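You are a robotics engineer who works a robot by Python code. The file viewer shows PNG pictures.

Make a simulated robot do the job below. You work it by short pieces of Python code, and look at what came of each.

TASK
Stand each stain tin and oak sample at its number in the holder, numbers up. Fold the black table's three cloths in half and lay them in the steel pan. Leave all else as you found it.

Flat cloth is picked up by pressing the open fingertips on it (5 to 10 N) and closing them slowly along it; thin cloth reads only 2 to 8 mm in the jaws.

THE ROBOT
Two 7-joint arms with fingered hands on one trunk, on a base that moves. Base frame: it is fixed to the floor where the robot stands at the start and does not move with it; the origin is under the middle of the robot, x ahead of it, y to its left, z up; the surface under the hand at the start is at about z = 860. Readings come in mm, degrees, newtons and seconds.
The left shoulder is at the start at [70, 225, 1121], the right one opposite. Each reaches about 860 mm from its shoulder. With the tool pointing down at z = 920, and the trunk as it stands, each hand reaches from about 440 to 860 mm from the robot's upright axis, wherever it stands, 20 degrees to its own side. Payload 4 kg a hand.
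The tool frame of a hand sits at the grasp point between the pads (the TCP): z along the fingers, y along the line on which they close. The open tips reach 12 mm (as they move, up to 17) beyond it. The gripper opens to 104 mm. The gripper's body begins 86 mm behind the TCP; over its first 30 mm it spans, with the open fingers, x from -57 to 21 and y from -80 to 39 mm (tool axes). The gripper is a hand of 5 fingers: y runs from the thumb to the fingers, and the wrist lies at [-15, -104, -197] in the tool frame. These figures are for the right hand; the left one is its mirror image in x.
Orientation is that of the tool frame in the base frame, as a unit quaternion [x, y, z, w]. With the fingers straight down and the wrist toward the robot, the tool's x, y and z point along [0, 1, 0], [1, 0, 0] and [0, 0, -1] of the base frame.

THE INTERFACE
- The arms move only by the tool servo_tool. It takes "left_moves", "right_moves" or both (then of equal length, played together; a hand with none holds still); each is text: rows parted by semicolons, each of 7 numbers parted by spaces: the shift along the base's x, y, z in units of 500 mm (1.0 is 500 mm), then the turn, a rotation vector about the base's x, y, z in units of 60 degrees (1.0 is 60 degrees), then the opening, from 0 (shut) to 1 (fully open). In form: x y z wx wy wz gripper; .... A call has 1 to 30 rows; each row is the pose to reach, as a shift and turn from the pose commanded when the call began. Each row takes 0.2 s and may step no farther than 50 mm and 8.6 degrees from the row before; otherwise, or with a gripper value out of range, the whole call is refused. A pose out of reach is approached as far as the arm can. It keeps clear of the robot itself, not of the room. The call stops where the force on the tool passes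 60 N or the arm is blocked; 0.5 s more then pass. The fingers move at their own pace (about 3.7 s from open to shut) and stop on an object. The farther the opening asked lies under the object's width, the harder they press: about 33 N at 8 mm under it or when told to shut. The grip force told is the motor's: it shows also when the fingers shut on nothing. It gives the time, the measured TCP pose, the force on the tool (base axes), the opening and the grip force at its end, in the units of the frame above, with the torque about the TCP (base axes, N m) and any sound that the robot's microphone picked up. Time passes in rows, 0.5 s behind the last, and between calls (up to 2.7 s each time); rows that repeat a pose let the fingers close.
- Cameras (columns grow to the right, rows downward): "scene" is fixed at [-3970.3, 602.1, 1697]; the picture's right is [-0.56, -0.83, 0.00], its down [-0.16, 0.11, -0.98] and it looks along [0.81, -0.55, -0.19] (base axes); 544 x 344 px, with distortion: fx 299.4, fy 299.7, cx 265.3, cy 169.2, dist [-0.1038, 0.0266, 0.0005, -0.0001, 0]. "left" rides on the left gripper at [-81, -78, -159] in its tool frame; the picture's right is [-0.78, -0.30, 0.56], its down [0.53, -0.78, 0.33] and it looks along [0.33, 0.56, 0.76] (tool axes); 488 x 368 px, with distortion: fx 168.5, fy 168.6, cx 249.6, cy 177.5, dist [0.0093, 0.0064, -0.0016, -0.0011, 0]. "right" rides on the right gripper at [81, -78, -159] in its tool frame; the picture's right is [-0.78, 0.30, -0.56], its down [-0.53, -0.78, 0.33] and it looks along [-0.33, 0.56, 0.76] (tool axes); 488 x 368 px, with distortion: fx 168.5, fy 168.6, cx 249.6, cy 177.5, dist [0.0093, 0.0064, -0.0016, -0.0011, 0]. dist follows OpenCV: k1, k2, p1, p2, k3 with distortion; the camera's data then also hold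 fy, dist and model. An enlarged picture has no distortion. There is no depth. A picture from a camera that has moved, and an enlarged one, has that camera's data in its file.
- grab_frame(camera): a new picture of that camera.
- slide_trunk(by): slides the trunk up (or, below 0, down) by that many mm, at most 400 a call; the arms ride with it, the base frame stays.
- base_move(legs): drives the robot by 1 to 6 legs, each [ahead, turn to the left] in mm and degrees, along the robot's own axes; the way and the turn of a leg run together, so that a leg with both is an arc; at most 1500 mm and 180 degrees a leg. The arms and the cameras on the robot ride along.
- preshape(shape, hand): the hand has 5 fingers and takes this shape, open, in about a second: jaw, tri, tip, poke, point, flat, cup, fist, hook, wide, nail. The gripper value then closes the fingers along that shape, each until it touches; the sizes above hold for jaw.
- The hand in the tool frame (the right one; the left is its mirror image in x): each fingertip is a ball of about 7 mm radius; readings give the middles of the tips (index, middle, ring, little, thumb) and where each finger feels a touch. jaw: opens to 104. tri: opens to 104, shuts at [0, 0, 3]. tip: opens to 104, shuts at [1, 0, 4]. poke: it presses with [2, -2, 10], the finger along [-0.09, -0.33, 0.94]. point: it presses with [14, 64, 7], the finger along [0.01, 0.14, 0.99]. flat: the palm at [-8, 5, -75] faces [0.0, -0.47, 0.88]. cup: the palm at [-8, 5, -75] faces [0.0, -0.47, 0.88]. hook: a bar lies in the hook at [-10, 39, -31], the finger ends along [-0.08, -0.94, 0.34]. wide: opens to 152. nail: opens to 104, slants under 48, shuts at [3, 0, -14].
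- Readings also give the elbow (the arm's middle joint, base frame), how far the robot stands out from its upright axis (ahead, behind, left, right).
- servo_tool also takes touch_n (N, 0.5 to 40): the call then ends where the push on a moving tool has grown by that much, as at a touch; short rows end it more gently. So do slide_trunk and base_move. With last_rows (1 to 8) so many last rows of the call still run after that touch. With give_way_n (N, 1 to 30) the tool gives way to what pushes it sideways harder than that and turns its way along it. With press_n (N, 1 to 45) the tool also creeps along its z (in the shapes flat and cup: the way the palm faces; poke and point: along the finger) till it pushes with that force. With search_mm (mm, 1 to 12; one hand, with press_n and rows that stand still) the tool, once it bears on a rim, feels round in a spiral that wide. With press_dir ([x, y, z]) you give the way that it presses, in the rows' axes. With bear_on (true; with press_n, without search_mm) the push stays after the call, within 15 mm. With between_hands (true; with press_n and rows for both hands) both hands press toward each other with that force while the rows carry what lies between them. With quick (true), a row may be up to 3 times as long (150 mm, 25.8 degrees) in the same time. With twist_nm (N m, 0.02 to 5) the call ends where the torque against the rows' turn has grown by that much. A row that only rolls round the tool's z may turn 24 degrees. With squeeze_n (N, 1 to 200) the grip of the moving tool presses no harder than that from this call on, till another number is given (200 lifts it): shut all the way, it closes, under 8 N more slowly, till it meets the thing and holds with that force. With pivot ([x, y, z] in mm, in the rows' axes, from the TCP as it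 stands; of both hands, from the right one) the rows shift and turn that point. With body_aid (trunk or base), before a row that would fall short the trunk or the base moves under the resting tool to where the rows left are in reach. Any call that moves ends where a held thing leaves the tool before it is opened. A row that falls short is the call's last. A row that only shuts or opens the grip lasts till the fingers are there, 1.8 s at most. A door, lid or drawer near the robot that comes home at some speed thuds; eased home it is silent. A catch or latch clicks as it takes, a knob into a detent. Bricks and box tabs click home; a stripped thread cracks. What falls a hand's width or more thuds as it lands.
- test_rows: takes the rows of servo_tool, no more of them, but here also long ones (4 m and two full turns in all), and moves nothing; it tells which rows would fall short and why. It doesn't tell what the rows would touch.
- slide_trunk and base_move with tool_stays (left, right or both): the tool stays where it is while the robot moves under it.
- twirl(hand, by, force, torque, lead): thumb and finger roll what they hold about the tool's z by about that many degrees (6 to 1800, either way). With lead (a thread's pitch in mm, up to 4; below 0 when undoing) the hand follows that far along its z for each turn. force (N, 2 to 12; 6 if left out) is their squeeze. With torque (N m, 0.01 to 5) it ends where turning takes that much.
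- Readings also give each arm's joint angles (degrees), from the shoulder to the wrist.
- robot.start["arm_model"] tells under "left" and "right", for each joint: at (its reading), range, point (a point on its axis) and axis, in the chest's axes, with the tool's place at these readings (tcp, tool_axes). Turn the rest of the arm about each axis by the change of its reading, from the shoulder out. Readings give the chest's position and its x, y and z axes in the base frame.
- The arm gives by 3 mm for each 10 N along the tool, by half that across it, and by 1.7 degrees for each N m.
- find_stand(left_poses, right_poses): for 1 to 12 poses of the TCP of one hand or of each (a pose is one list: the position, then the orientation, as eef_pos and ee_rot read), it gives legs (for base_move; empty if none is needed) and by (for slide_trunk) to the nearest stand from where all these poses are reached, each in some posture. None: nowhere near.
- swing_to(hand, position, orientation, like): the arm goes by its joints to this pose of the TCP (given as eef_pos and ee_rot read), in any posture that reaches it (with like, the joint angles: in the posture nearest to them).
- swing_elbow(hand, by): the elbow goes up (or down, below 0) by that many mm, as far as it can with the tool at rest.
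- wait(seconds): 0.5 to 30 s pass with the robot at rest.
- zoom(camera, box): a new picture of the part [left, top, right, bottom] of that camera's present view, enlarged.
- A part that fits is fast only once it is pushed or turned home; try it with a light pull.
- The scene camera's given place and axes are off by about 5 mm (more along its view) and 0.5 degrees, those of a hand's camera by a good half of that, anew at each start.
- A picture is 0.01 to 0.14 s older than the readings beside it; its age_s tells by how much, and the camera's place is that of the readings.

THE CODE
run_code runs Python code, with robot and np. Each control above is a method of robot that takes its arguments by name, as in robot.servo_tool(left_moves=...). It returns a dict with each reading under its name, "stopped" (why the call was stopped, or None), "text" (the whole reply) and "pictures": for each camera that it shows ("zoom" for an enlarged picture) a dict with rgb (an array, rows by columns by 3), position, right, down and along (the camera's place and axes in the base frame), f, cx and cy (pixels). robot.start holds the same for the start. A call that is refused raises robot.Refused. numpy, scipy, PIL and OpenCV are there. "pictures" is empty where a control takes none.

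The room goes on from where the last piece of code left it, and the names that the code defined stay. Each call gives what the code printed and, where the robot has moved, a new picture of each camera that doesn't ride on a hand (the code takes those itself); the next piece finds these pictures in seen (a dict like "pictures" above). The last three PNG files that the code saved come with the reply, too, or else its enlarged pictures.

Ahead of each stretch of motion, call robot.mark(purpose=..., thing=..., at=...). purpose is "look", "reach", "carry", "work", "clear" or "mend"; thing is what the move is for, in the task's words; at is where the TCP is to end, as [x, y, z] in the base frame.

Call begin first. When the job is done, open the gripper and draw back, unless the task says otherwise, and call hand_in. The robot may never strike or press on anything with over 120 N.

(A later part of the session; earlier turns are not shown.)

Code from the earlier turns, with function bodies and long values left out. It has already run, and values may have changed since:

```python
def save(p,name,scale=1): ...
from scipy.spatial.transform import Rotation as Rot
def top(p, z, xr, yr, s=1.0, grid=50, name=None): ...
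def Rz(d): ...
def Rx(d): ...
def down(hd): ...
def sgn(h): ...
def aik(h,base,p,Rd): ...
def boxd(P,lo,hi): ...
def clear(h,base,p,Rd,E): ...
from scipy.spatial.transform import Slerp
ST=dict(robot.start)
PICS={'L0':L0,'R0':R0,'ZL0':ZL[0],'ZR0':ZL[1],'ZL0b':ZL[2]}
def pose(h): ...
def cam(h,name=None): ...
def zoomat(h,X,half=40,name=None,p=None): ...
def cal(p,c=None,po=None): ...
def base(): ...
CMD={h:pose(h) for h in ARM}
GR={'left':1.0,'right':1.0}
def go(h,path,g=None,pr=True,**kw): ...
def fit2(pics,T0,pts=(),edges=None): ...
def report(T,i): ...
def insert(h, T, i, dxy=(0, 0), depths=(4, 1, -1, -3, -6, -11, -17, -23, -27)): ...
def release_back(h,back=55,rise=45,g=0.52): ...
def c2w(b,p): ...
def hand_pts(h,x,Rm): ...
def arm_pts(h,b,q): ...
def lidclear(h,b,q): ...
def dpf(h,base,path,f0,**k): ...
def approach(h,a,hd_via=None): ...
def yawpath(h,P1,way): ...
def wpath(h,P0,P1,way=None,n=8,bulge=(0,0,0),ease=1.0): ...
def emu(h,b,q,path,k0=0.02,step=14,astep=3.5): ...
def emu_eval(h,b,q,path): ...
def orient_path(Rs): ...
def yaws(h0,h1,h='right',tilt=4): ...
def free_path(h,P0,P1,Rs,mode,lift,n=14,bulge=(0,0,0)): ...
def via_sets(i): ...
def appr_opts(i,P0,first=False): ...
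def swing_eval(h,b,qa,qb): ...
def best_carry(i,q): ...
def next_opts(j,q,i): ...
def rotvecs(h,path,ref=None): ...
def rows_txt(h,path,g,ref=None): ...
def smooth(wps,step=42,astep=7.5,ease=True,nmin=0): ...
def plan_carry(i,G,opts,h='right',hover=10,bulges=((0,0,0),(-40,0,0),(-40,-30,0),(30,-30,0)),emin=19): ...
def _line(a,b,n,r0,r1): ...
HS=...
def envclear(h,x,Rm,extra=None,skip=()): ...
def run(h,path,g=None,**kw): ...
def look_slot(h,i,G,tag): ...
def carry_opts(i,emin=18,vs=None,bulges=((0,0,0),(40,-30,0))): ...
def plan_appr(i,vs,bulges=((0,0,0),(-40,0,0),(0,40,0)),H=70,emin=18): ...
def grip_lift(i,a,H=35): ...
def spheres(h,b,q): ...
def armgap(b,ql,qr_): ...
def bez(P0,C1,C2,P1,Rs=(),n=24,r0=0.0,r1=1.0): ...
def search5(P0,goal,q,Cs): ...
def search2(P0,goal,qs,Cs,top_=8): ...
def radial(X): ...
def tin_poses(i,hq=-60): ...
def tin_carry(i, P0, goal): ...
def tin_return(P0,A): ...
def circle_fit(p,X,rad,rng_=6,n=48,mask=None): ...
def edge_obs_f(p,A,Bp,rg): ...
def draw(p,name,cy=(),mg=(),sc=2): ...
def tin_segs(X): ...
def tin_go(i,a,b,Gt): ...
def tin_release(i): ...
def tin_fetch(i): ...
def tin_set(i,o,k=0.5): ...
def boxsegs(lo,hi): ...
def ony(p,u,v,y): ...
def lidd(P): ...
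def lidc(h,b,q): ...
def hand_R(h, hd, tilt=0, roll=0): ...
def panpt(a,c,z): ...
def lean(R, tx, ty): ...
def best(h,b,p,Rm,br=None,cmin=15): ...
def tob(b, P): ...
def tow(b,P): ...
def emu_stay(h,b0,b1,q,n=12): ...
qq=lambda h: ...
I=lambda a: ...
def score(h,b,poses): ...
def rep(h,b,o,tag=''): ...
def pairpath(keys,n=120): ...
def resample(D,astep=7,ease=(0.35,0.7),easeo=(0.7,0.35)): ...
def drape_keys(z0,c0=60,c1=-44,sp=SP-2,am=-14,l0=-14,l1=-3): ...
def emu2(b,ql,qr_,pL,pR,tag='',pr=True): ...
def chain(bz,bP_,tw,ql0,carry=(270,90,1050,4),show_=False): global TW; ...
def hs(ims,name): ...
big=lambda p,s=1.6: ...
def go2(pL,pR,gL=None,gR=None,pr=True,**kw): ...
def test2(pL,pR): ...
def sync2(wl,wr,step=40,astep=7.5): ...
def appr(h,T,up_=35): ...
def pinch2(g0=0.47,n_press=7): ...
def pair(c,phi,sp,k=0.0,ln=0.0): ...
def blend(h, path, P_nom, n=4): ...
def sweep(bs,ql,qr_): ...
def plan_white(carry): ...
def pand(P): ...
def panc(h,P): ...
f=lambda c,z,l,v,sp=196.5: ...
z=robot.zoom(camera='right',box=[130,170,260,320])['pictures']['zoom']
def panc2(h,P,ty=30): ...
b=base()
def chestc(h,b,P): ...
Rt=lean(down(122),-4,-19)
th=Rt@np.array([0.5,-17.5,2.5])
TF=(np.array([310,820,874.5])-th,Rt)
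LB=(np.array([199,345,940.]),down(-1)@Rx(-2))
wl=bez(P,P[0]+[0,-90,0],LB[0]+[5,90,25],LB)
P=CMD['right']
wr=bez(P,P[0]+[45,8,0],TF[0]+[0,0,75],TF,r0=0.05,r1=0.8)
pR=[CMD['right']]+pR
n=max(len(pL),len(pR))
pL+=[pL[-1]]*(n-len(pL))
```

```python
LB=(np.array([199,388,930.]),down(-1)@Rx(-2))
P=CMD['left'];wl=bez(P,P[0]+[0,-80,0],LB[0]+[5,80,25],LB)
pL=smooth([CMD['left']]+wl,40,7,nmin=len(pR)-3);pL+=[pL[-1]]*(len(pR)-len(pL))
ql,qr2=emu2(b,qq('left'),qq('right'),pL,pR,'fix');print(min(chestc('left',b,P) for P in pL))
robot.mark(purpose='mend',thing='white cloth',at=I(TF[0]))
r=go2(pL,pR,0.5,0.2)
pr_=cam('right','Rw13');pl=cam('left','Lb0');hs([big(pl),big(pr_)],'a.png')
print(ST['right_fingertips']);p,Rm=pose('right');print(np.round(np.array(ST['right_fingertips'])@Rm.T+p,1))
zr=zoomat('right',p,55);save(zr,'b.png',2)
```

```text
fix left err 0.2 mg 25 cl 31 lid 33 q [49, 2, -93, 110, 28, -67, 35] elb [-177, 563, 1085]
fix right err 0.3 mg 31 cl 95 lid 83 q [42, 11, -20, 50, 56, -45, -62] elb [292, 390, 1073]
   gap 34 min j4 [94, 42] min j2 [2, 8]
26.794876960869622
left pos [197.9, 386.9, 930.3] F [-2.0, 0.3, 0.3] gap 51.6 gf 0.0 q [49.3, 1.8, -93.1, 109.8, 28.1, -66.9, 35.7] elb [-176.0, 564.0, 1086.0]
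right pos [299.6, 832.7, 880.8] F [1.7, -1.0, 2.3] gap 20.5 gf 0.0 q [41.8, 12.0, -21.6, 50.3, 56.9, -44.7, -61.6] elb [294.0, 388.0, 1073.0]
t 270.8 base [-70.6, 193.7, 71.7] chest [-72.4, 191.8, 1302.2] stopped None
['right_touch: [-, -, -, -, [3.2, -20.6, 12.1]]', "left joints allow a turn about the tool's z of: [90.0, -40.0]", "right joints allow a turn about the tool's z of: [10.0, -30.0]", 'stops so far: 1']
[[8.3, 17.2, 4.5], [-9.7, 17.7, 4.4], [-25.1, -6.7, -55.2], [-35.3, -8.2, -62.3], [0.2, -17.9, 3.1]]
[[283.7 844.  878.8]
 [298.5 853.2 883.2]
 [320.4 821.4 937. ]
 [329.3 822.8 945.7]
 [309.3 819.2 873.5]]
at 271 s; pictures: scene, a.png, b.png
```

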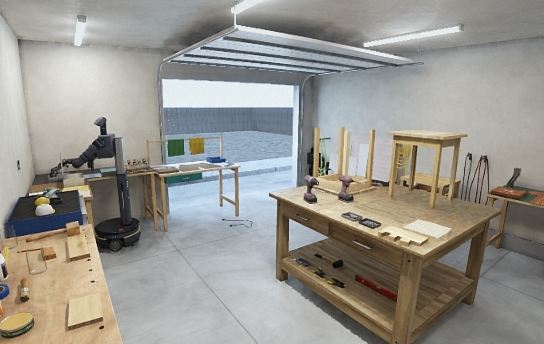

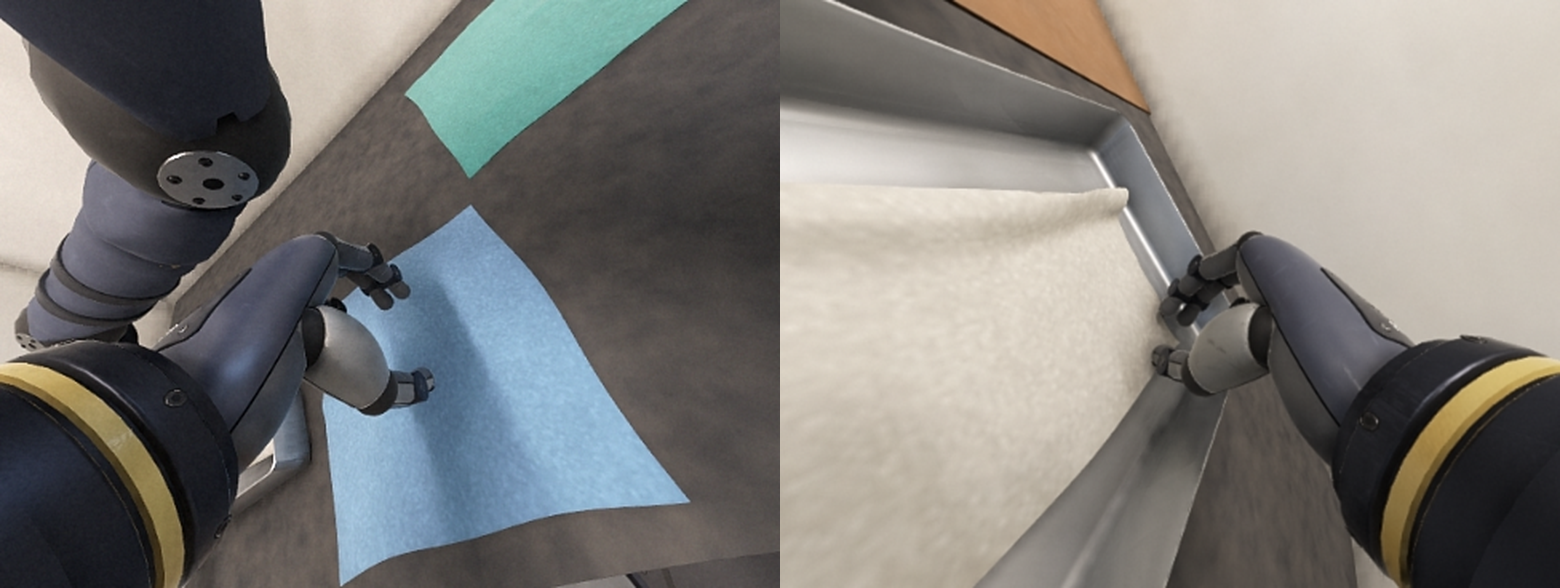

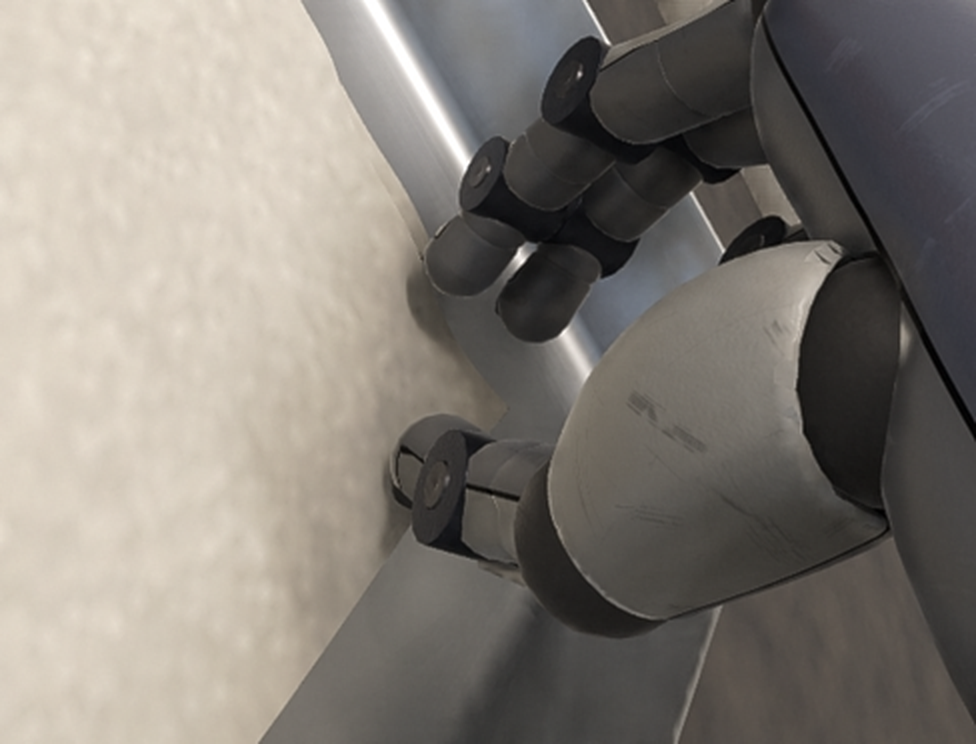

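```python
P=CMD['right'];d=np.array([-27,5,0.])
path=[(P[0]+[0,0,-1],P[1])]+[(P[0]+[0,0,-1]+d*s,P[1]) for s in(0.1,0.28,0.5,0.72,0.9,1)]
robot.mark(purpose='mend',thing='white cloth',at=I(path[-1][0]))
r=go('right',path,0.2)
pr_=cam('right','Rw14');save(pr_,'a.png',2)
zr=zoomat('right',pose('right')[0],75);save(zr,'b.png',2)
```

```text
right pos [273.5, 839.0, 880.7] F [2.1, -0.5, 4.7] gap 21.9 gf 0.0 q [41.3, 10.0, -23.0, 51.7, 53.2, -43.7, -57.6] elb [283.0, 391.0, 1069.0]
t 272.5 base [-70.6, 193.7, 71.7] chest [-72.0, 192.1, 1302.1] stopped None
['right_touch: [-, -, -, -, [2.5, -20.3, 12.8]]', "right joints allow a turn about the tool's z of: [10.0, -30.0]", 'stops so far: 1']
at 273 s; pictures: scene, a.png, b.png
```

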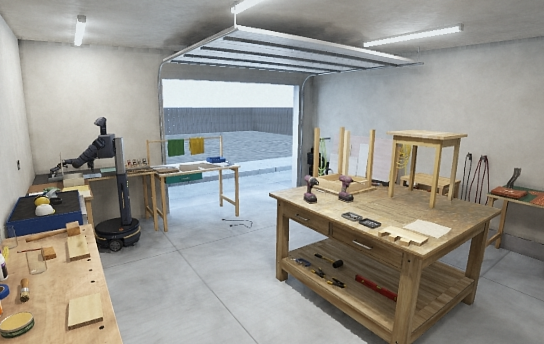

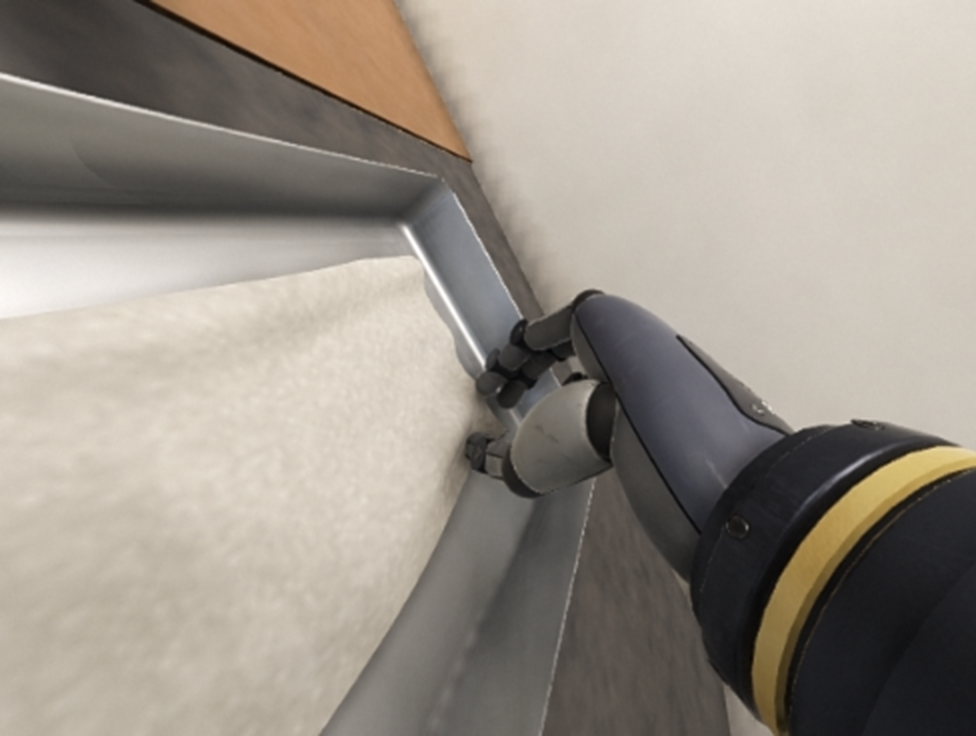

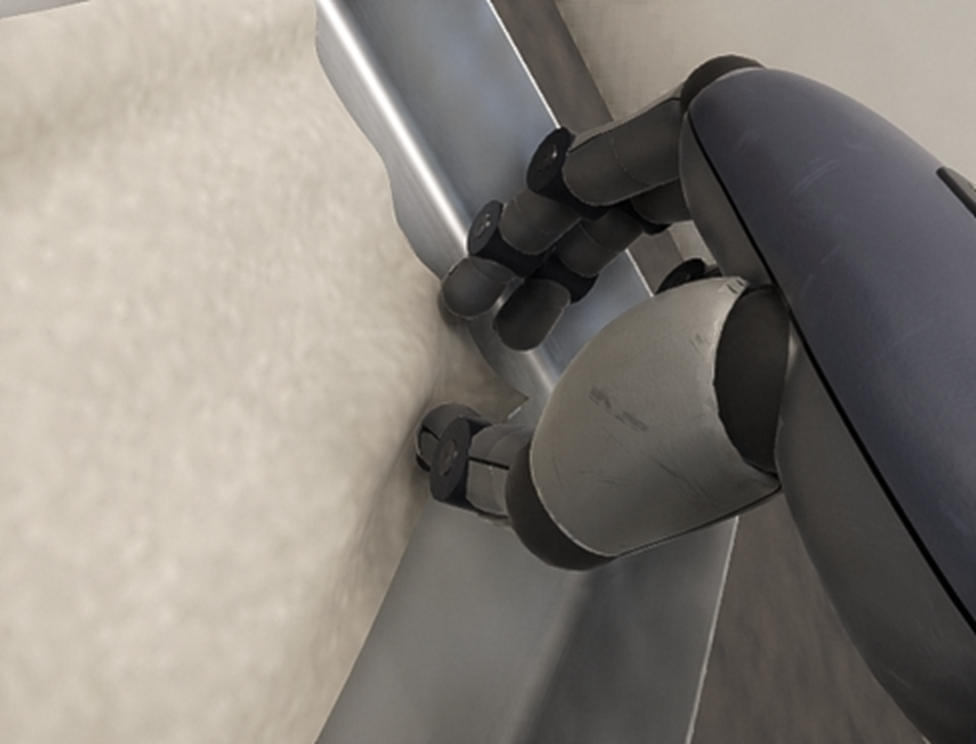

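```python
zr['h']='right'
hs([top(cal(pr_),867,(140,360),(640,900),s=3,grid=20),top(cal(zr),867,(220,340),(780,890),s=5.5,grid=10)],'a.png')
hs([top(cal(PICS['Lw9']),861.5,(30,360),(260,590),s=2),top(cal(PICS['Lb0']),861.5,(30,360),(260,590),s=2)],'b.png')
hs([top(cal(PICS['Rw1']),861.5,(30,360),(260,590),s=2),top(cal(PICS['Lw0']),861.5,(30,360),(260,590),s=2)],'c.png')
```

```text
at 273 s; pictures: a.png, b.png, c.png
```

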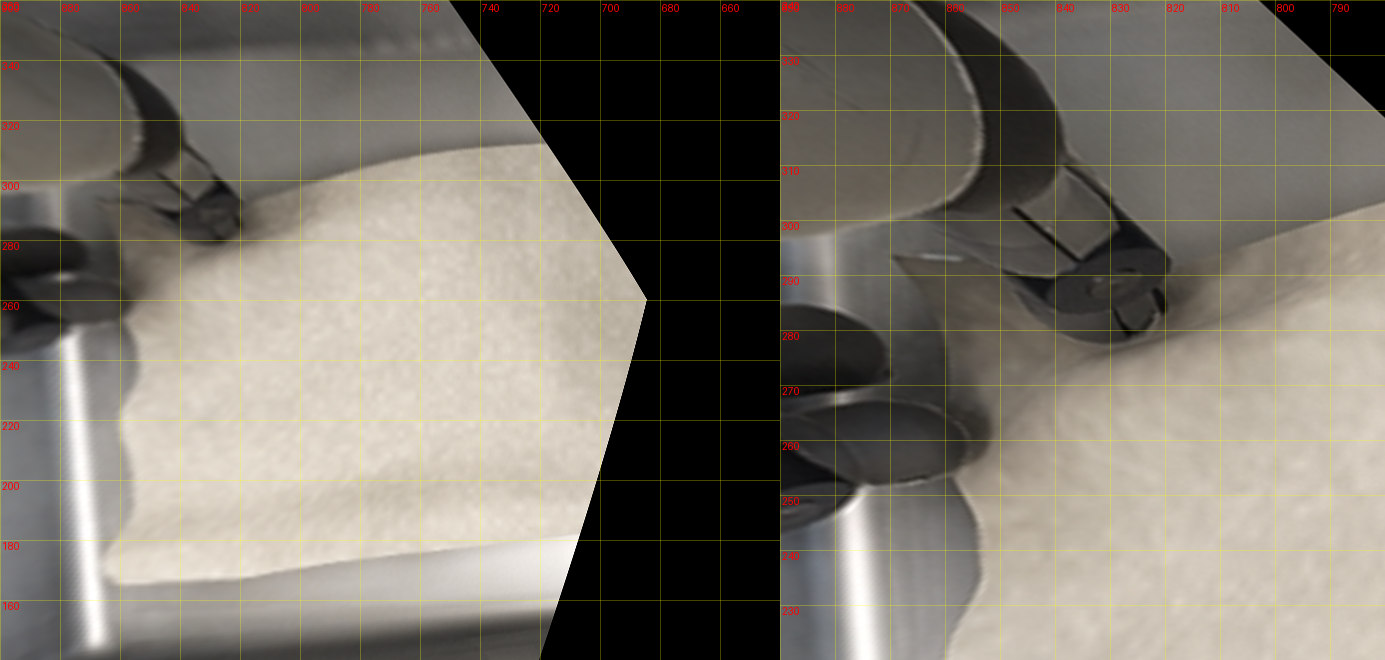

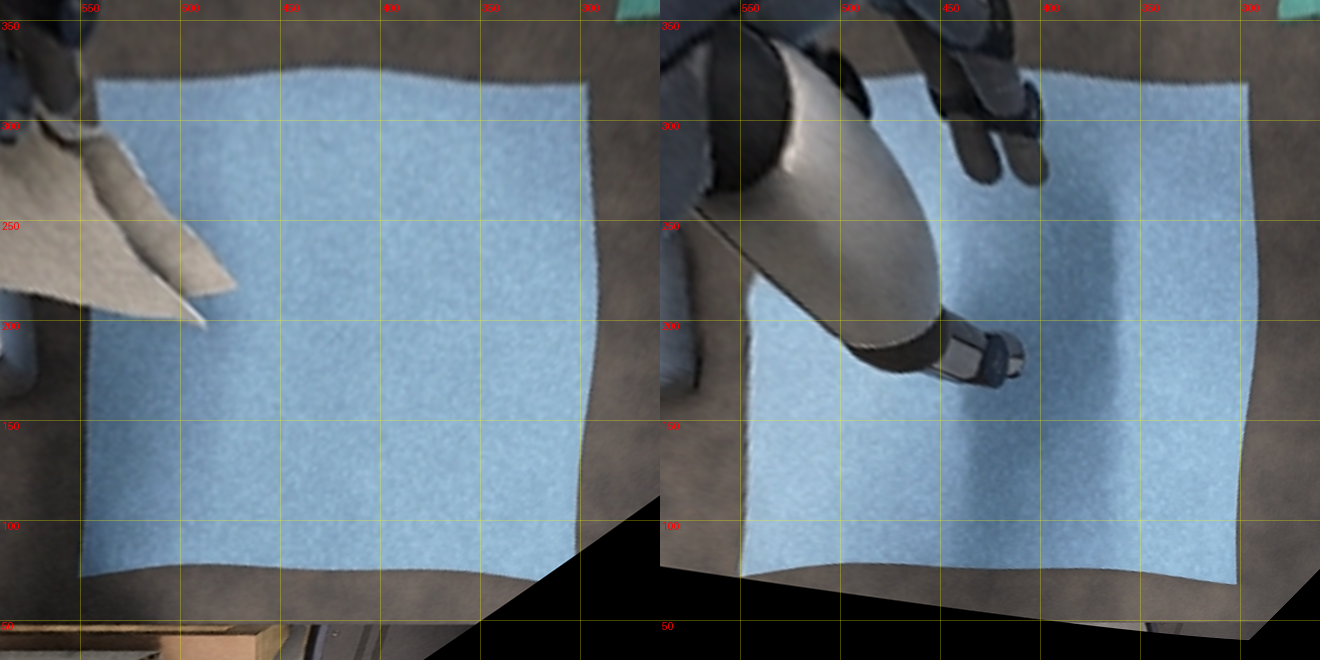

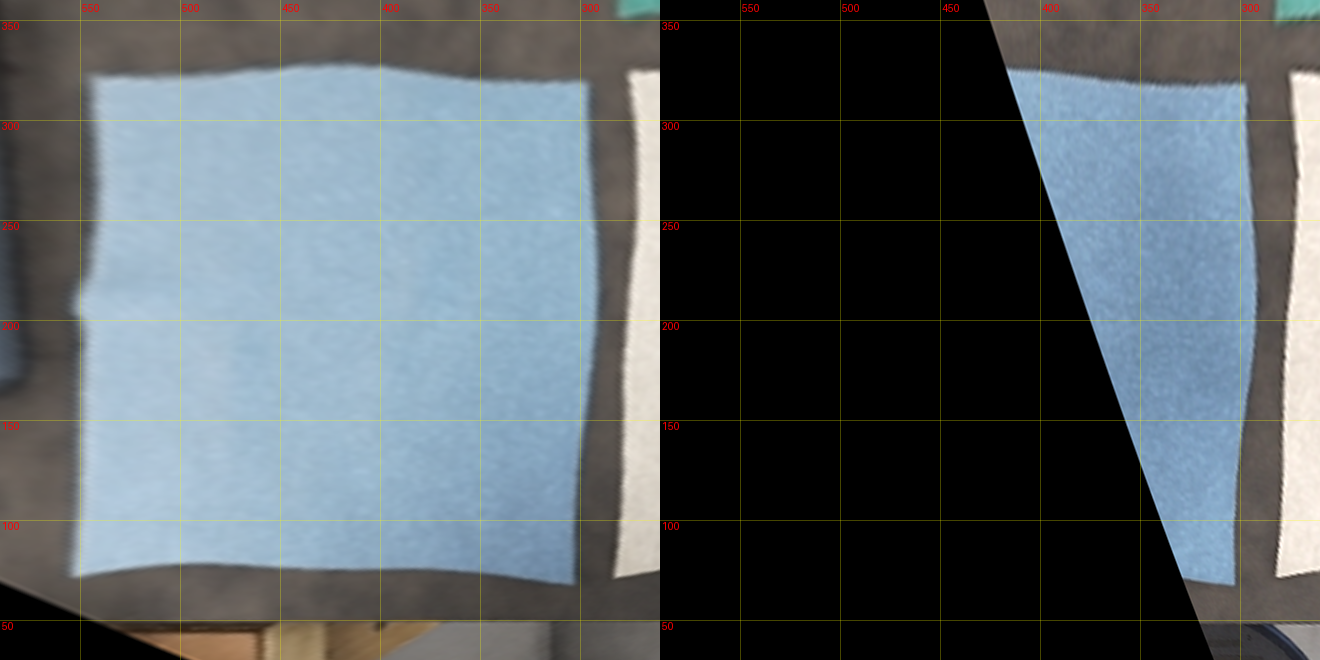

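```python
b=base();DZ=0
def pinchposes(pl_,pr2,z=875.,tilt=1.5):
    u=np.array(pr2,float)-pl_;ph=np.degrees(np.arctan2(u[1],u[0]))
    return (np.array([*pl_,z]),down(ph-90)@Rx(-tilt)),(np.array([*pr2,z]),down(ph+90)@Rx(-tilt)),ph,np.linalg.norm(u)
L,R,ph,SP=pinchposes((195,318),(198.5,520));print(ph,SP)
P=CMD['right'];M=(np.array([262,745,985.]),lean(down(146),-2,-10))
w1=bez(P,P[0]+[0,0,60],M[0]+[6,50,-5],M,r0=0.15)
pR1=smooth([P]+w1,36,7)
print(len(pR1),[round(panc2('right',P_,22)) for P_ in pR1]);ql,qr2=emu2(b,qq('left'),qq('right'),[CMD['left']]*len(pR1),pR1,'out')
robot.mark(purpose='reach',thing='blue cloth',at=I(M[0]))
r=go('right',pR1,[0.2]*2+[0.5]*(len(pR1)-2))
pr_=cam('right','Rw15');save(pr_,'a.png',2)
top(cal(pr_),867,(140,380),(560,900),s=3,grid=20,name='b.png')
```

```text
89.00735067341161 202.03031950675125
6 [16, 36, 66, 81, 92, 96]
out left err 0.0 mg 25 cl 74 lid 89 q [49, 2, -93, 110, 28, -67, 36] elb [-177, 563, 1086]
out right err 0.3 mg 34 cl 94 lid 102 q [43, 22, -26, 76, 63, -78, -57] elb [342, 367, 1088]
   gap 29 min j4 [110, 56] min j2 [2, 11]
right pos [261.2, 743.8, 981.5] F [0.3, 0.2, -2.0] gap 50.2 gf 0.0 q [42.6, 21.8, -25.7, 77.0, 63.1, -77.7, -56.5] elb [342.0, 365.0, 1086.0]
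t 274.2 base [-70.6, 193.7, 71.7] chest [-71.7, 193.0, 1302.1] stopped None
["right joints allow a turn about the tool's z of: [60.0, -110.0]", 'stops so far: 1']
at 274 s; pictures: scene, a.png, b.png
```

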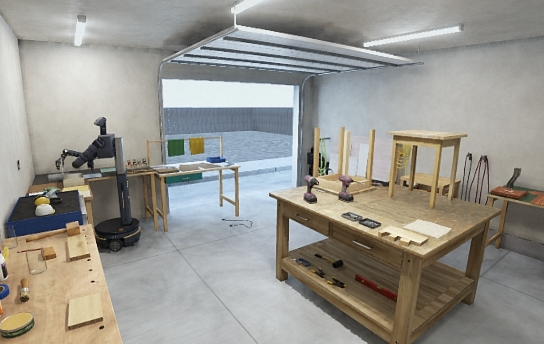

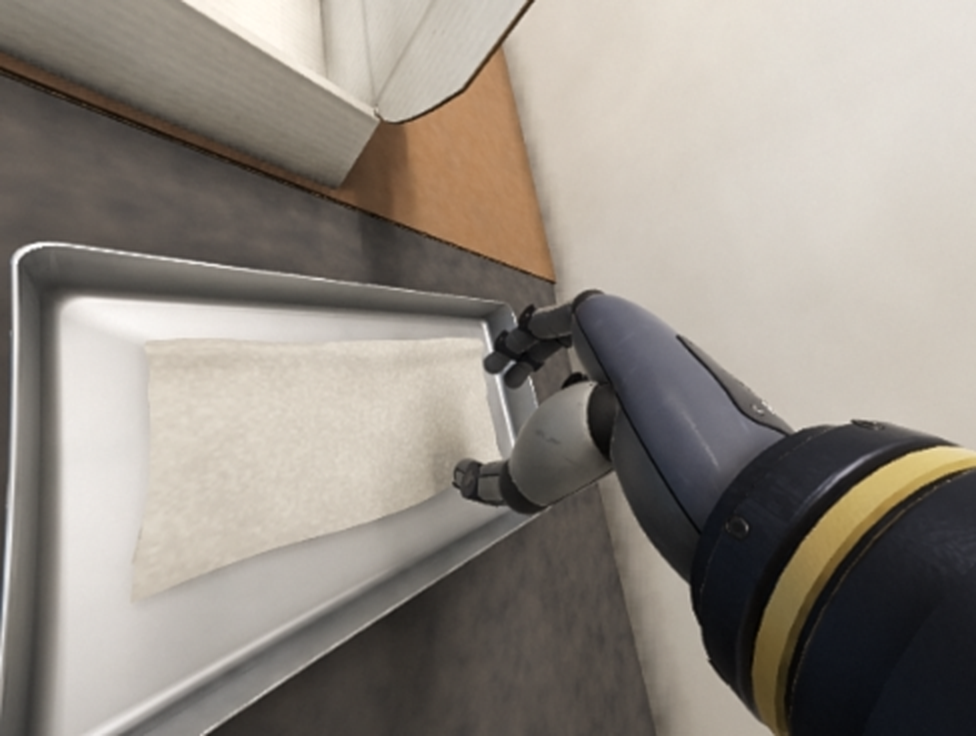

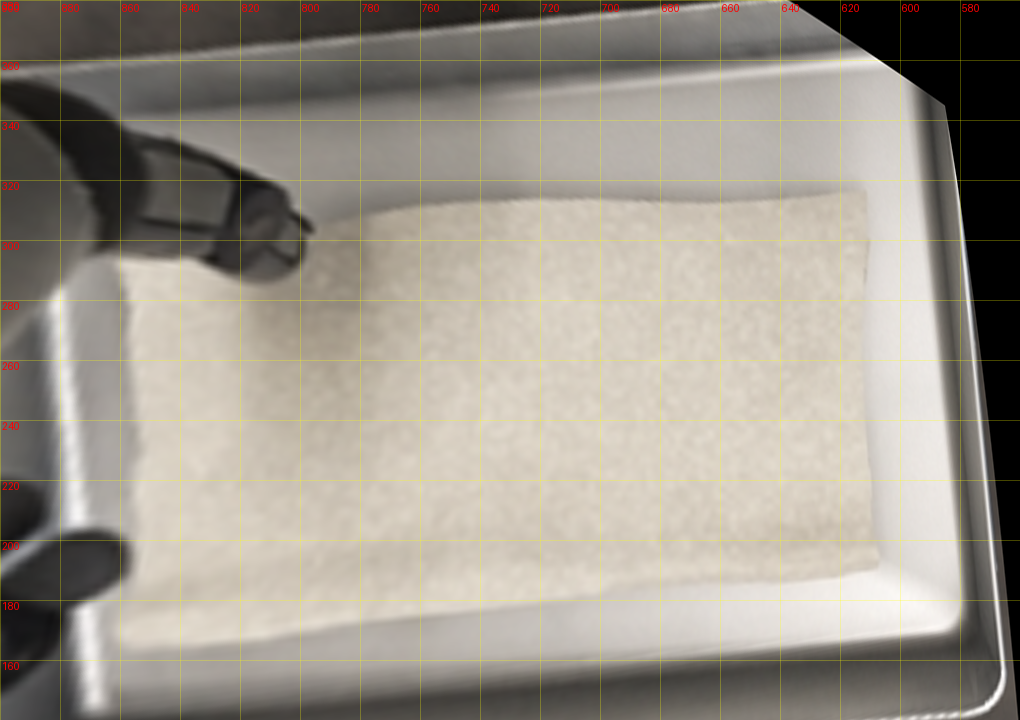

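```python
P=CMD['right'];wr=bez(P,P[0]+[-25,-110,0],R[0]+[0,5,100],R,r1=0.8)
P=CMD['left'];wl=bez(P,P[0]+[0,-40,-10],L[0]+[0,0,30],L)
pR=smooth([CMD['right']]+wr,38,7);pL=smooth([CMD['left']]+wl,20,7,nmin=len(pR)-2);pL+=[pL[-1]]*(len(pR)-len(pL))
print(len(pR),test2(pL,pR));emu2(b,qq('left'),qq('right'),pL,pR,'blue')
print([round(panc2('right',P,33)) for P in pR],[round(chestc('left',b,P)) for P in pL],[I(P[0]) for P in pR[-3:]])
```

```text
9 every row is in reach
blue left err 0.2 mg 20 cl 36 lid 52 q [40, -3, -101, 105, 16, -66, 41] elb [-165, 517, 1049]
blue right err 0.2 mg 25 cl 120 lid 89 q [20, 37, -34, 100, 78, -85, -74] elb [376, 230, 1052]
   gap 87 min j4 [105, 81] min j2 [-3, 23]
[93, 89, 79, 63, 48, 35, 24, 24, 12] [20, 12, 10, 17, 29, 39, 40, 40, 40] [[202, 534, 923], [199, 522, 889], [198, 520, 875]]
at 274 s; pictures: scene
```

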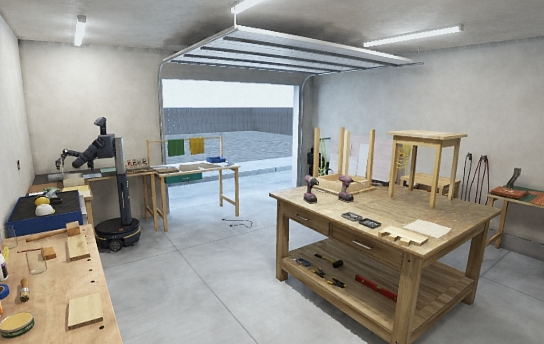

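```python
P=CMD['left'];wl=bez(P,P[0]+[0,-25,-18],L[0]+[0,4,22],L)
pL=smooth([CMD['left']]+wl,20,7,nmin=len(pR)-2);pL+=[pL[-1]]*(len(pR)-len(pL))
robot.mark(purpose='reach',thing='blue cloth',at=I(R[0]))
r=go2(pL,pR,0.5,0.5)
print(ST['left_fingertips'],ST['right_fingertips'])
def pinch2(g0=0.5,n_press=6.5):
    g=[g0]*4+[0]*11;L,R=CMD['left'],CMD['right']
    return go2([L]*len(g),[R]*len(g),g,g,press_n=n_press,squeeze_n=13)
if not r['stopped']:
    cam('left','Lb1');cam('right','Rb1')
    robot.mark(purpose='work',thing='blue cloth',at=[198,520,872])
    r=pinch2()
    pl=cam('left','Lb2');pr_=cam('right','Rb2')
    print(ST['left_fingertips'],ST['right_fingertips'])
    zl=zoomat('left',pose('left')[0],40);zr=zoomat('right',pose('right')[0],40);hs([big(zl,1.5),big(zr,1.5)],'b.png')
    hs([top(cal(pl),861.5,(30,360),(260,590),s=2),top(cal(pr_),861.5,(30,360),(260,590),s=2)],'c.png')
```

```text
left pos [194.2, 316.7, 875.1] F [-0.3, 1.5, 0.3] gap 51.6 gf 0.0 q [33.5, -1.5, -96.1, 105.6, 13.5, -67.7, 33.7] elb [-180.0, 492.0, 1027.0]
right pos [196.6, 519.3, 873.2] F [2.7, -1.1, 4.3] gap 50.5 gf 0.2 q [17.5, 34.2, -30.3, 100.4, 75.4, -87.6, -74.4] elb [363.0, 229.0, 1042.0]
t 276.4 base [-70.6, 193.7, 71.7] chest [-72.3, 192.3, 1302.7] stopped None
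["left joints allow a turn about the tool's z of: [90.0, -30.0]", "right joints allow a turn about the tool's z of: [100.0, -150.0]", 'stops so far: 1']
[[-9.2, 33.5, 3.8], [7.9, 32.8, 3.2], [23.9, -6.7, -55.2], [36.8, -9.2, -62.5], [-0.3, -34.0, 3.3]] [[7.5, 33.5, 4.5], [-9.6, 32.0, 4.2], [-25.1, -6.7, -55.2], [-35.3, -8.2, -62.3], [0.0, -34.4, 3.4]]
left pos [193.4, 316.7, 872.6] F [-2.0, 1.1, 1.2] gap 4.1 gf 12.5 q [33.4, -1.7, -96.1, 105.2, 13.8, -68.1, 33.5] elb [-180.0, 491.0, 1027.0]
right pos [197.5, 519.1, 872.5] F [0.1, -0.3, -0.2] gap 5.1 gf 6.4 q [17.4, 34.3, -30.4, 100.7, 75.1, -87.5, -74.2] elb [364.0, 228.0, 1042.0]
t 280.5 base [-70.6, 193.7, 71.7] chest [-72.0, 192.8, 1302.4] stopped stopped in row 5 (right hand): the held thing left the tool; the commanded pose is now the measured one
['left_mean force: [-1.54, 1.05, 5.82]', 'right_mean force: [2.73, -0.83, 6.02]', "left joints allow a turn about the tool's z of: [90.0, -30.0]", "right joints allow a turn about the tool's z of: [100.0, -150.0]", 'stops so far: 1', 'stopped in row 5 (right hand): the held thing left the tool; the commanded pose is now the measured one']
[[-7.8, -3.1, 1.9], [11.6, -5.9, 0.4], [25.5, -6.5, -60.5], [36.1, -6.2, -65.5], [-0.7, -15.7, 1.0]] [[7.9, -0.6, 2.9], [-8.2, 2.0, 3.7], [-25.1, -6.7, -55.2], [-35.3, -8.2, -62.3], [-0.8, -22.2, 3.5]]
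at 281 s; pictures: scene, b.png, c.png
```

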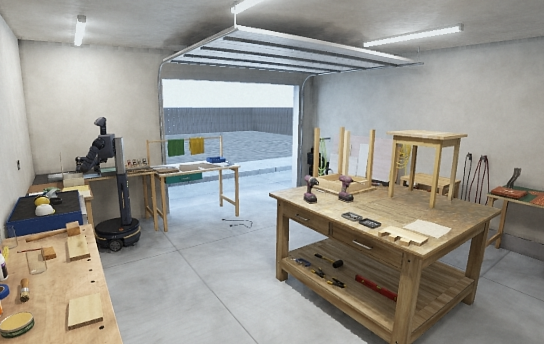

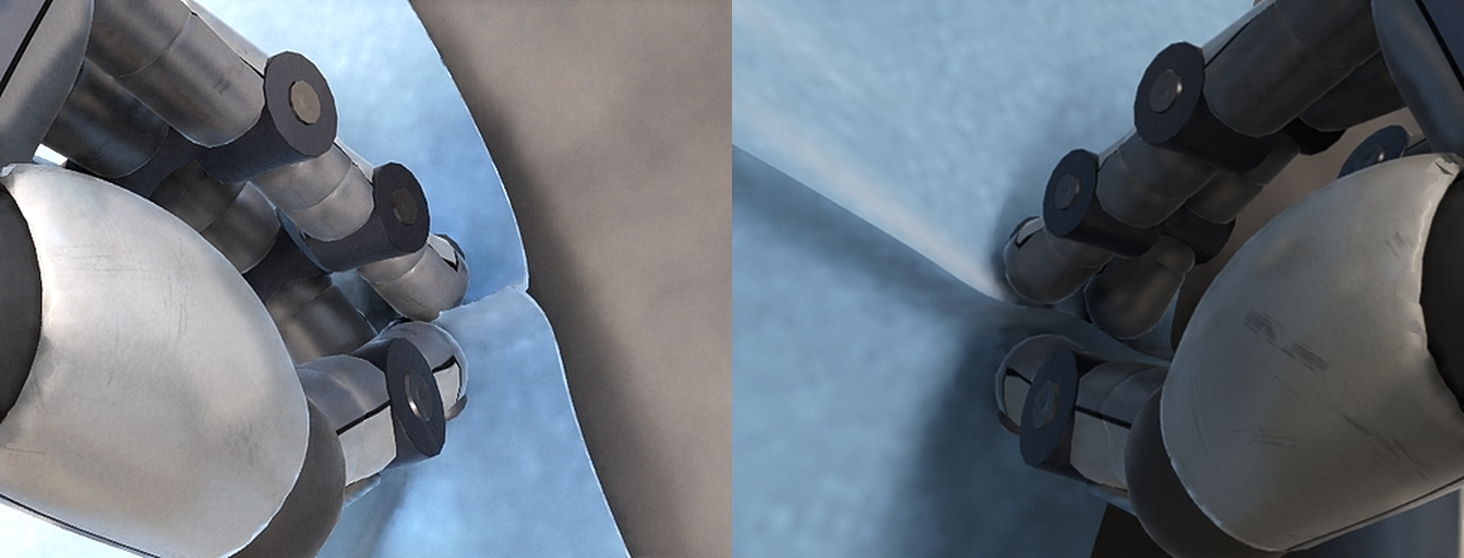

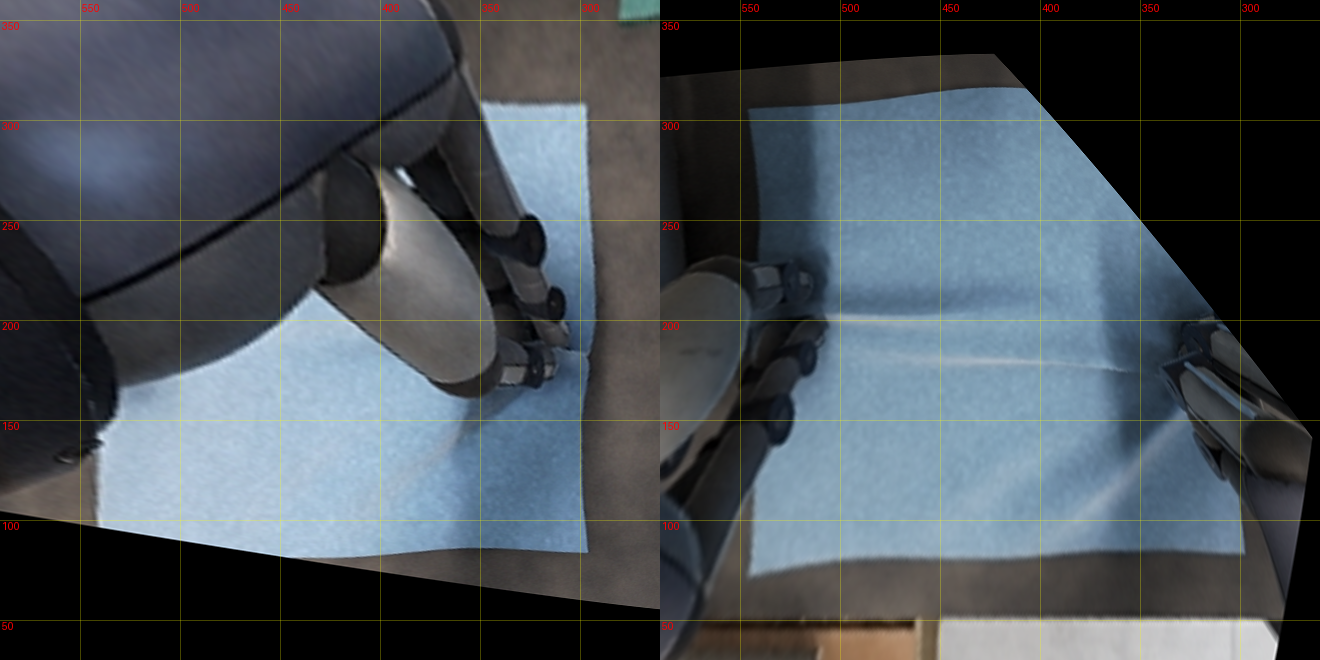

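```python
def regrip_path(h,xy,hd,tilt):
    P=CMD[h];Rt=down(hd)@Rx(-tilt);T=np.array([*xy,875.5]);sl=Slerp([0,1],Rot.from_matrix([P[1],Rt]));out=[]
    for s,z in[(0,876),(0,880),(0.1,882),(0.25,883),(0.45,883),(0.65,883),(0.85,882),(1,881),(1,880),(1,878),(1,875.5)]:
        p=P[0]+(T-P[0])*s;p[2]=z;out.append((p,sl(s).as_matrix()))
    return out
pL=regrip_path('left',(175,317),-1,-2.3);pR=regrip_path('right',(212,519),179,-2.0)
print(test2(pL,pR),[round(panc2('right',P,45)) for P in pR][-3:],round(chestc('left',b,pL[5])))
robot.mark(purpose='mend',thing='blue cloth',at=I(pR[-1][0]))
gl=[0.06]+[0.72]*10
r=go2(pL,pR,[0.72]*11,[0.72]*11)
pl=cam('left','Lb3');pr_=cam('right','Rb3')
for h in('left','right'):
    p,Rm=pose(h);print(h,np.round((np.array(ST[h+'_fingertips'])@Rm.T+p)[[0,1,4]],1).tolist())
hs([top(cal(pl),861.5,(30,360),(260,590),s=2),top(cal(pr_),861.5,(30,360),(260,590),s=2)],'c.png')
hs([big(pl),big(pr_)],'a.png')
```

```text
every row is in reach [16, 14, 11] 33
left pos [175.4, 316.9, 875.0] F [-2.1, 1.2, 0.8] gap 76.7 gf 0.1 q [30.2, -0.5, -93.4, 107.6, 14.0, -73.3, 30.1] elb [-190.0, 479.1, 1018.0]
right pos [212.8, 519.6, 874.9] F [0.2, -1.2, -0.3] gap 74.0 gf 0.2 q [18.5, 35.5, -30.8, 101.0, 73.8, -88.4, -73.6] elb [370.0, 230.0, 1048.0]
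t 283.9 base [-70.6, 193.7, 71.7] chest [-71.8, 192.9, 1303.2] stopped None
["left joints allow a turn about the tool's z of: [90.0, -30.0]", "right joints allow a turn about the tool's z of: [100.0, -150.0]", 'stops so far: 1']
left [[218.2, 306.8, 868.7], [220.9, 325.2, 869.7], [130.3, 318.7, 873.2]]
right [[168.8, 511.6, 870.0], [167.9, 529.8, 869.1], [258.1, 518.8, 872.7]]
at 284 s; pictures: scene, c.png, a.png
```

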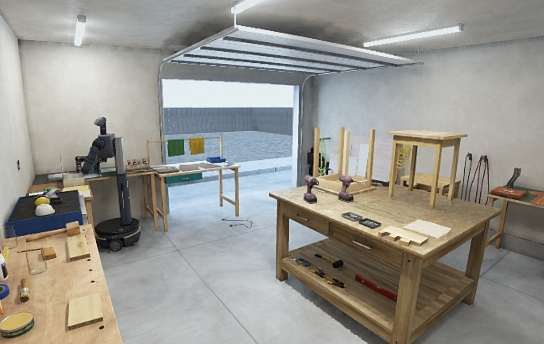

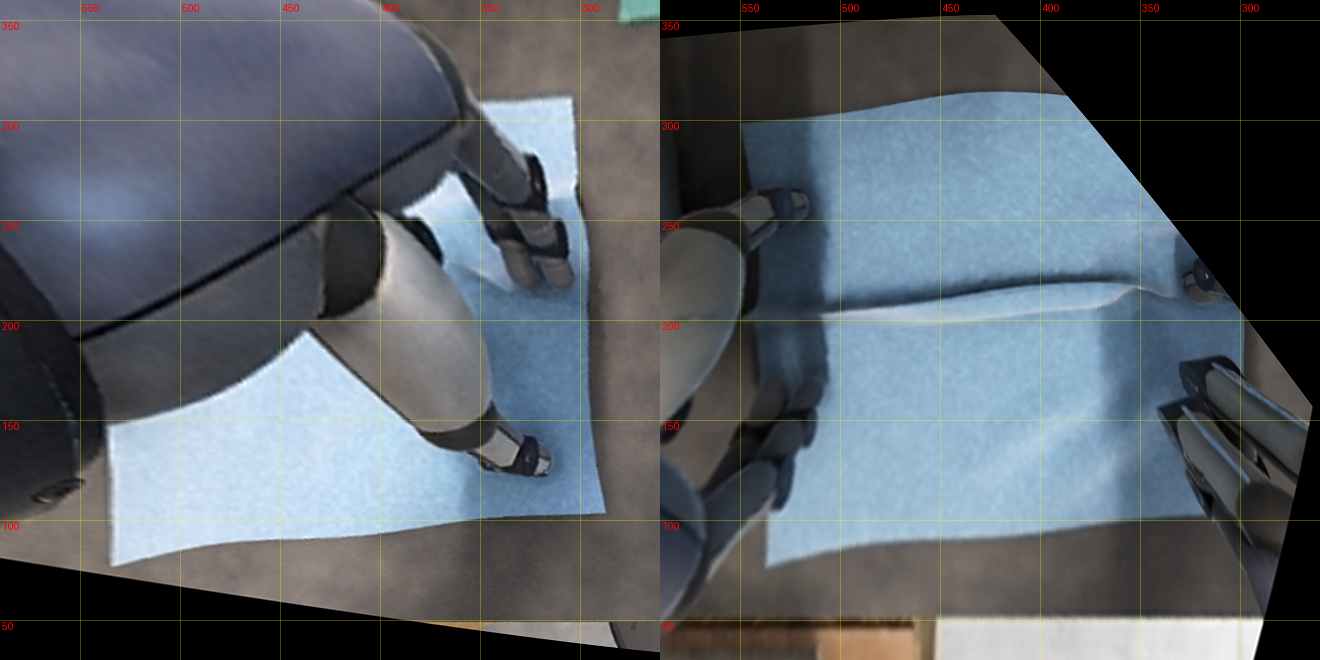

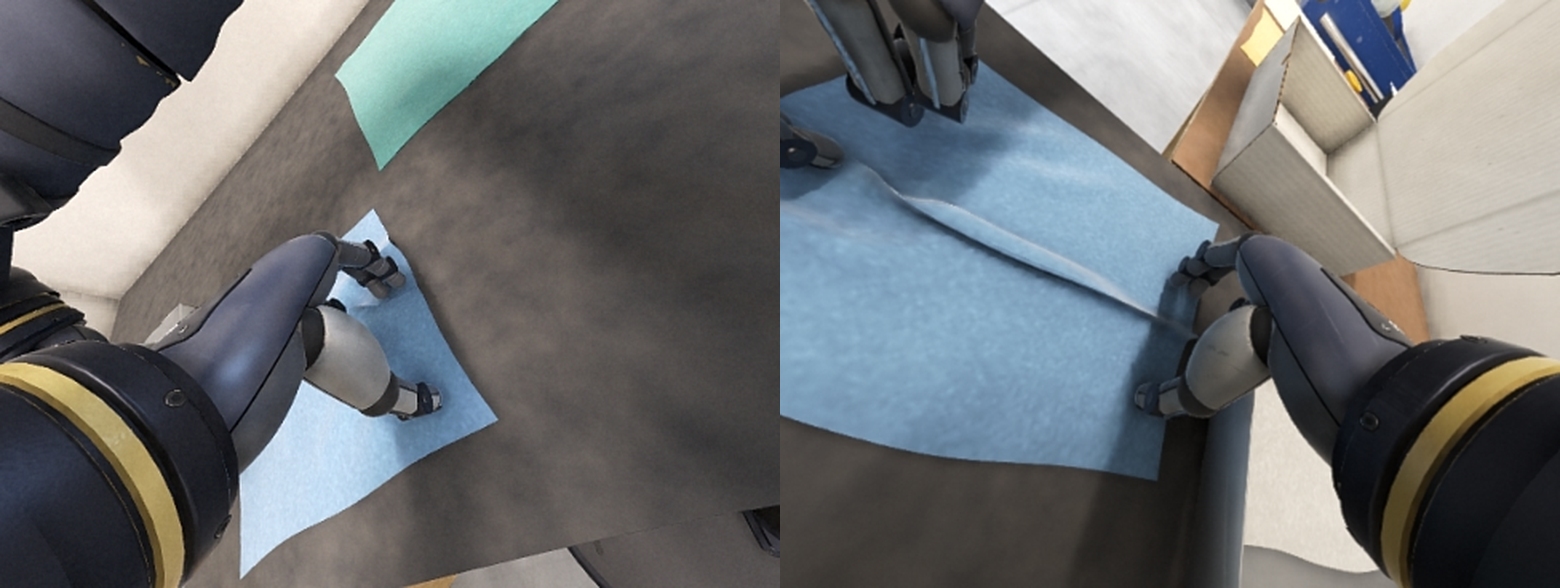

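```python
def pinch1(h,sq=20,n=6,hold=3,tries=2):
    g0=GR[h];P=CMD[h];g=[g0]*hold+[0]*4
    r=go(h,[P]*len(g),g,press_n=n,squeeze_n=sq)
    return r
robot.mark(purpose='work',thing='blue cloth',at=[212,519,873])
r=pinch1('right')
pr_=cam('right','Rb4');p,Rm=pose('right');print(ST['right_fingertips'],np.round((np.array(ST['right_fingertips'])@Rm.T+p)[[0,1,4]],1).tolist())
top(cal(pr_),861.5,(30,360),(260,590),s=2.2,name='c.png')
zr=zoomat('right',pose('right')[0],40);save(zr,'a.png',2)
```

```text
right pos [211.4, 520.2, 871.6] F [0.0, -0.8, 5.4] gap 0.0 gf 20.3 q [18.3, 35.3, -30.9, 100.4, 73.8, -87.9, -74.3] elb [369.0, 229.0, 1047.0]
t 290.4 base [-70.6, 193.7, 71.7] chest [-72.5, 192.6, 1303.2] stopped None
["right joints allow a turn about the tool's z of: [100.0, -150.0]", 'stops so far: 1']
[[7.9, -1.3, 2.7], [-9.2, 28.2, 2.0], [-25.0, -6.3, -63.9], [-37.0, -6.3, -69.6], [-4.5, 14.1, -1.9]] [[212.6, 512.3, 868.9], [183.4, 529.9, 868.9], [197.3, 524.9, 873.1]]
at 290 s; pictures: scene, c.png, a.png
```

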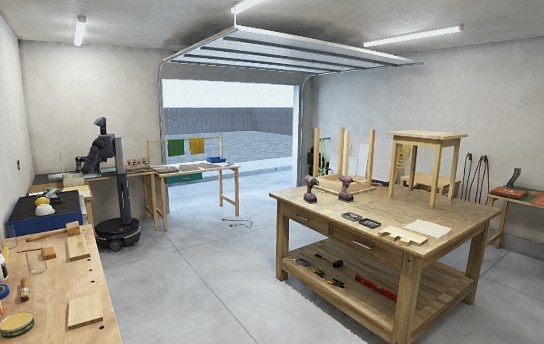

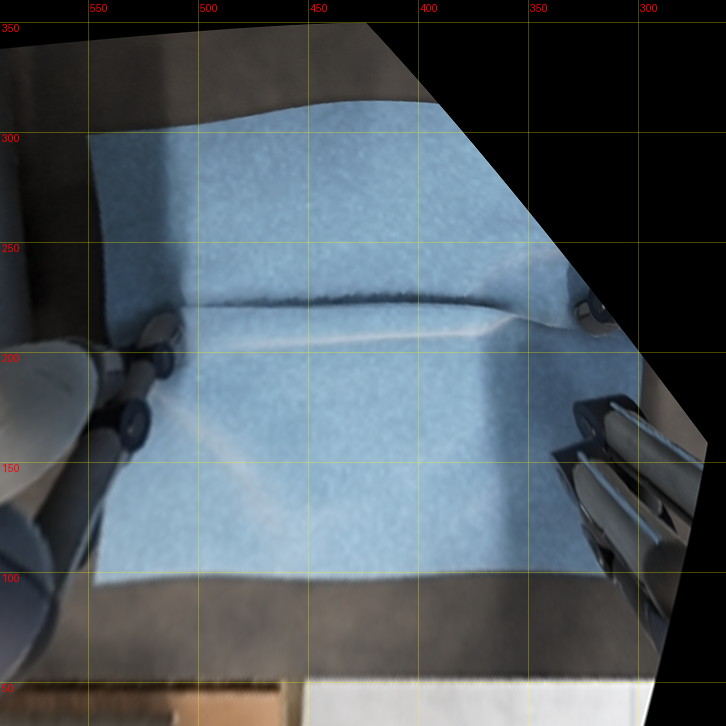

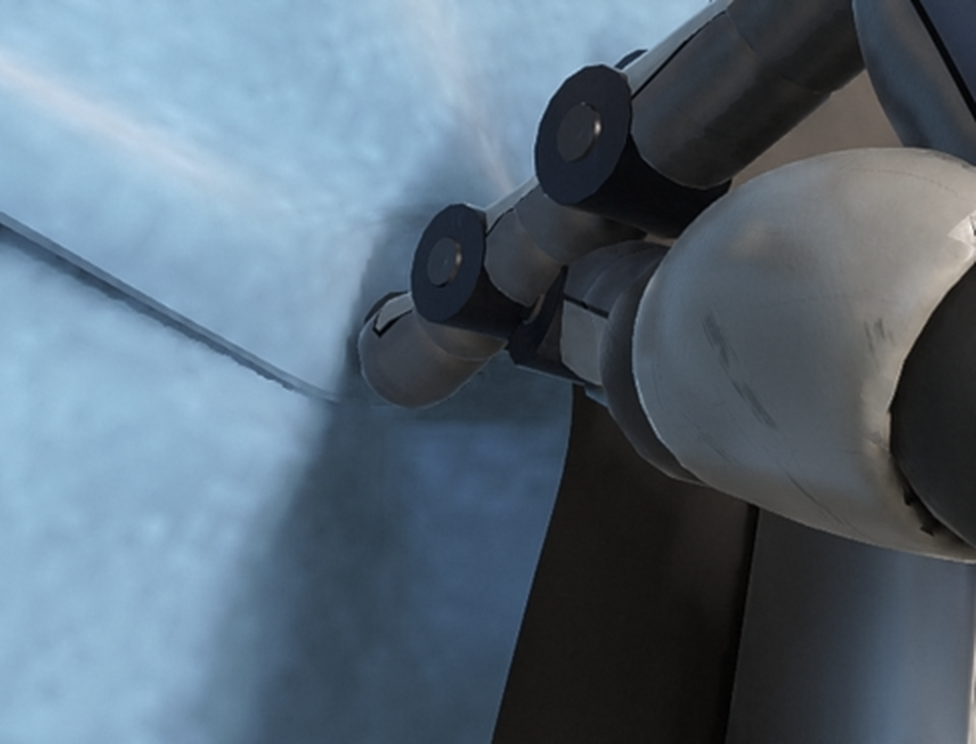

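```python
robot.mark(purpose='mend',thing='blue cloth',at=[153,520,874])
P=CMD['right'];RT=down(179)@Rx(2.5);T=np.array([153,521,875.5]);sl=Slerp([0,1],Rot.from_matrix([P[1],RT]))
pR=[];gr=[]
for s,z,g in[(0,878,0),(0,886,0),(0.03,891,0.5),(0.12,893,0.5),(0.25,893,0.5),(0.42,893,0.5),(0.6,893,0.5),(0.78,892,0.5),(0.92,889,0.5),(1,885,0.5),(1,880,0.5),(1,875.5,0.5)]:
    p=P[0]+(T-P[0])*s;p[2]=z;pR.append((p,sl(s).as_matrix()));gr.append(g)
P=CMD['left'];LT=down(-1)@Rx(-2.5);sl=Slerp([0,1],Rot.from_matrix([P[1],LT]))
pL=[(P[0]+[0,0,0.3],sl(s).as_matrix()) for s in[0]*7+[0.2,0.4,0.6,0.8,1]]
dLp=[(pL[-1][0]+[-44*s,0,0],LT) for s in(0,0,0.05,0.17,0.34,0.52,0.7,0.85,0.96,1)];dRp=[(T+[-47*s,0,0],RT) for s in(0,0,0.05,0.17,0.34,0.52,0.7,0.85,0.96,1)]
print([round(panc2('right',P_,33)) for P_ in pR+dRp],round(chestc('left',b,dLp[-1])));emu2(b,qq('left'),qq('right'),pL+dLp,pR+dRp,'flat');print(test2(pL+dLp,pR+dRp))
```

```text
[14, 22, 25, 27, 27, 29, 32, 33, 33, 29, 25, 20, 20, 20, 21, 23, 27, 33, 38, 38, 38, 38] 23
flat left err 0.1 mg 22 cl 18 lid 18 q [28, 9, -95, 118, 8, -70, 32] elb [-247, 486, 1012]
flat right err 0.2 mg 26 cl 111 lid 11 q [20, 27, -41, 107, 64, -85, -60] elb [331, 257, 1026]
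   gap 84 min j4 [108, 101] min j2 [-1, 27]
every row is in reach
at 290 s; pictures: scene
```

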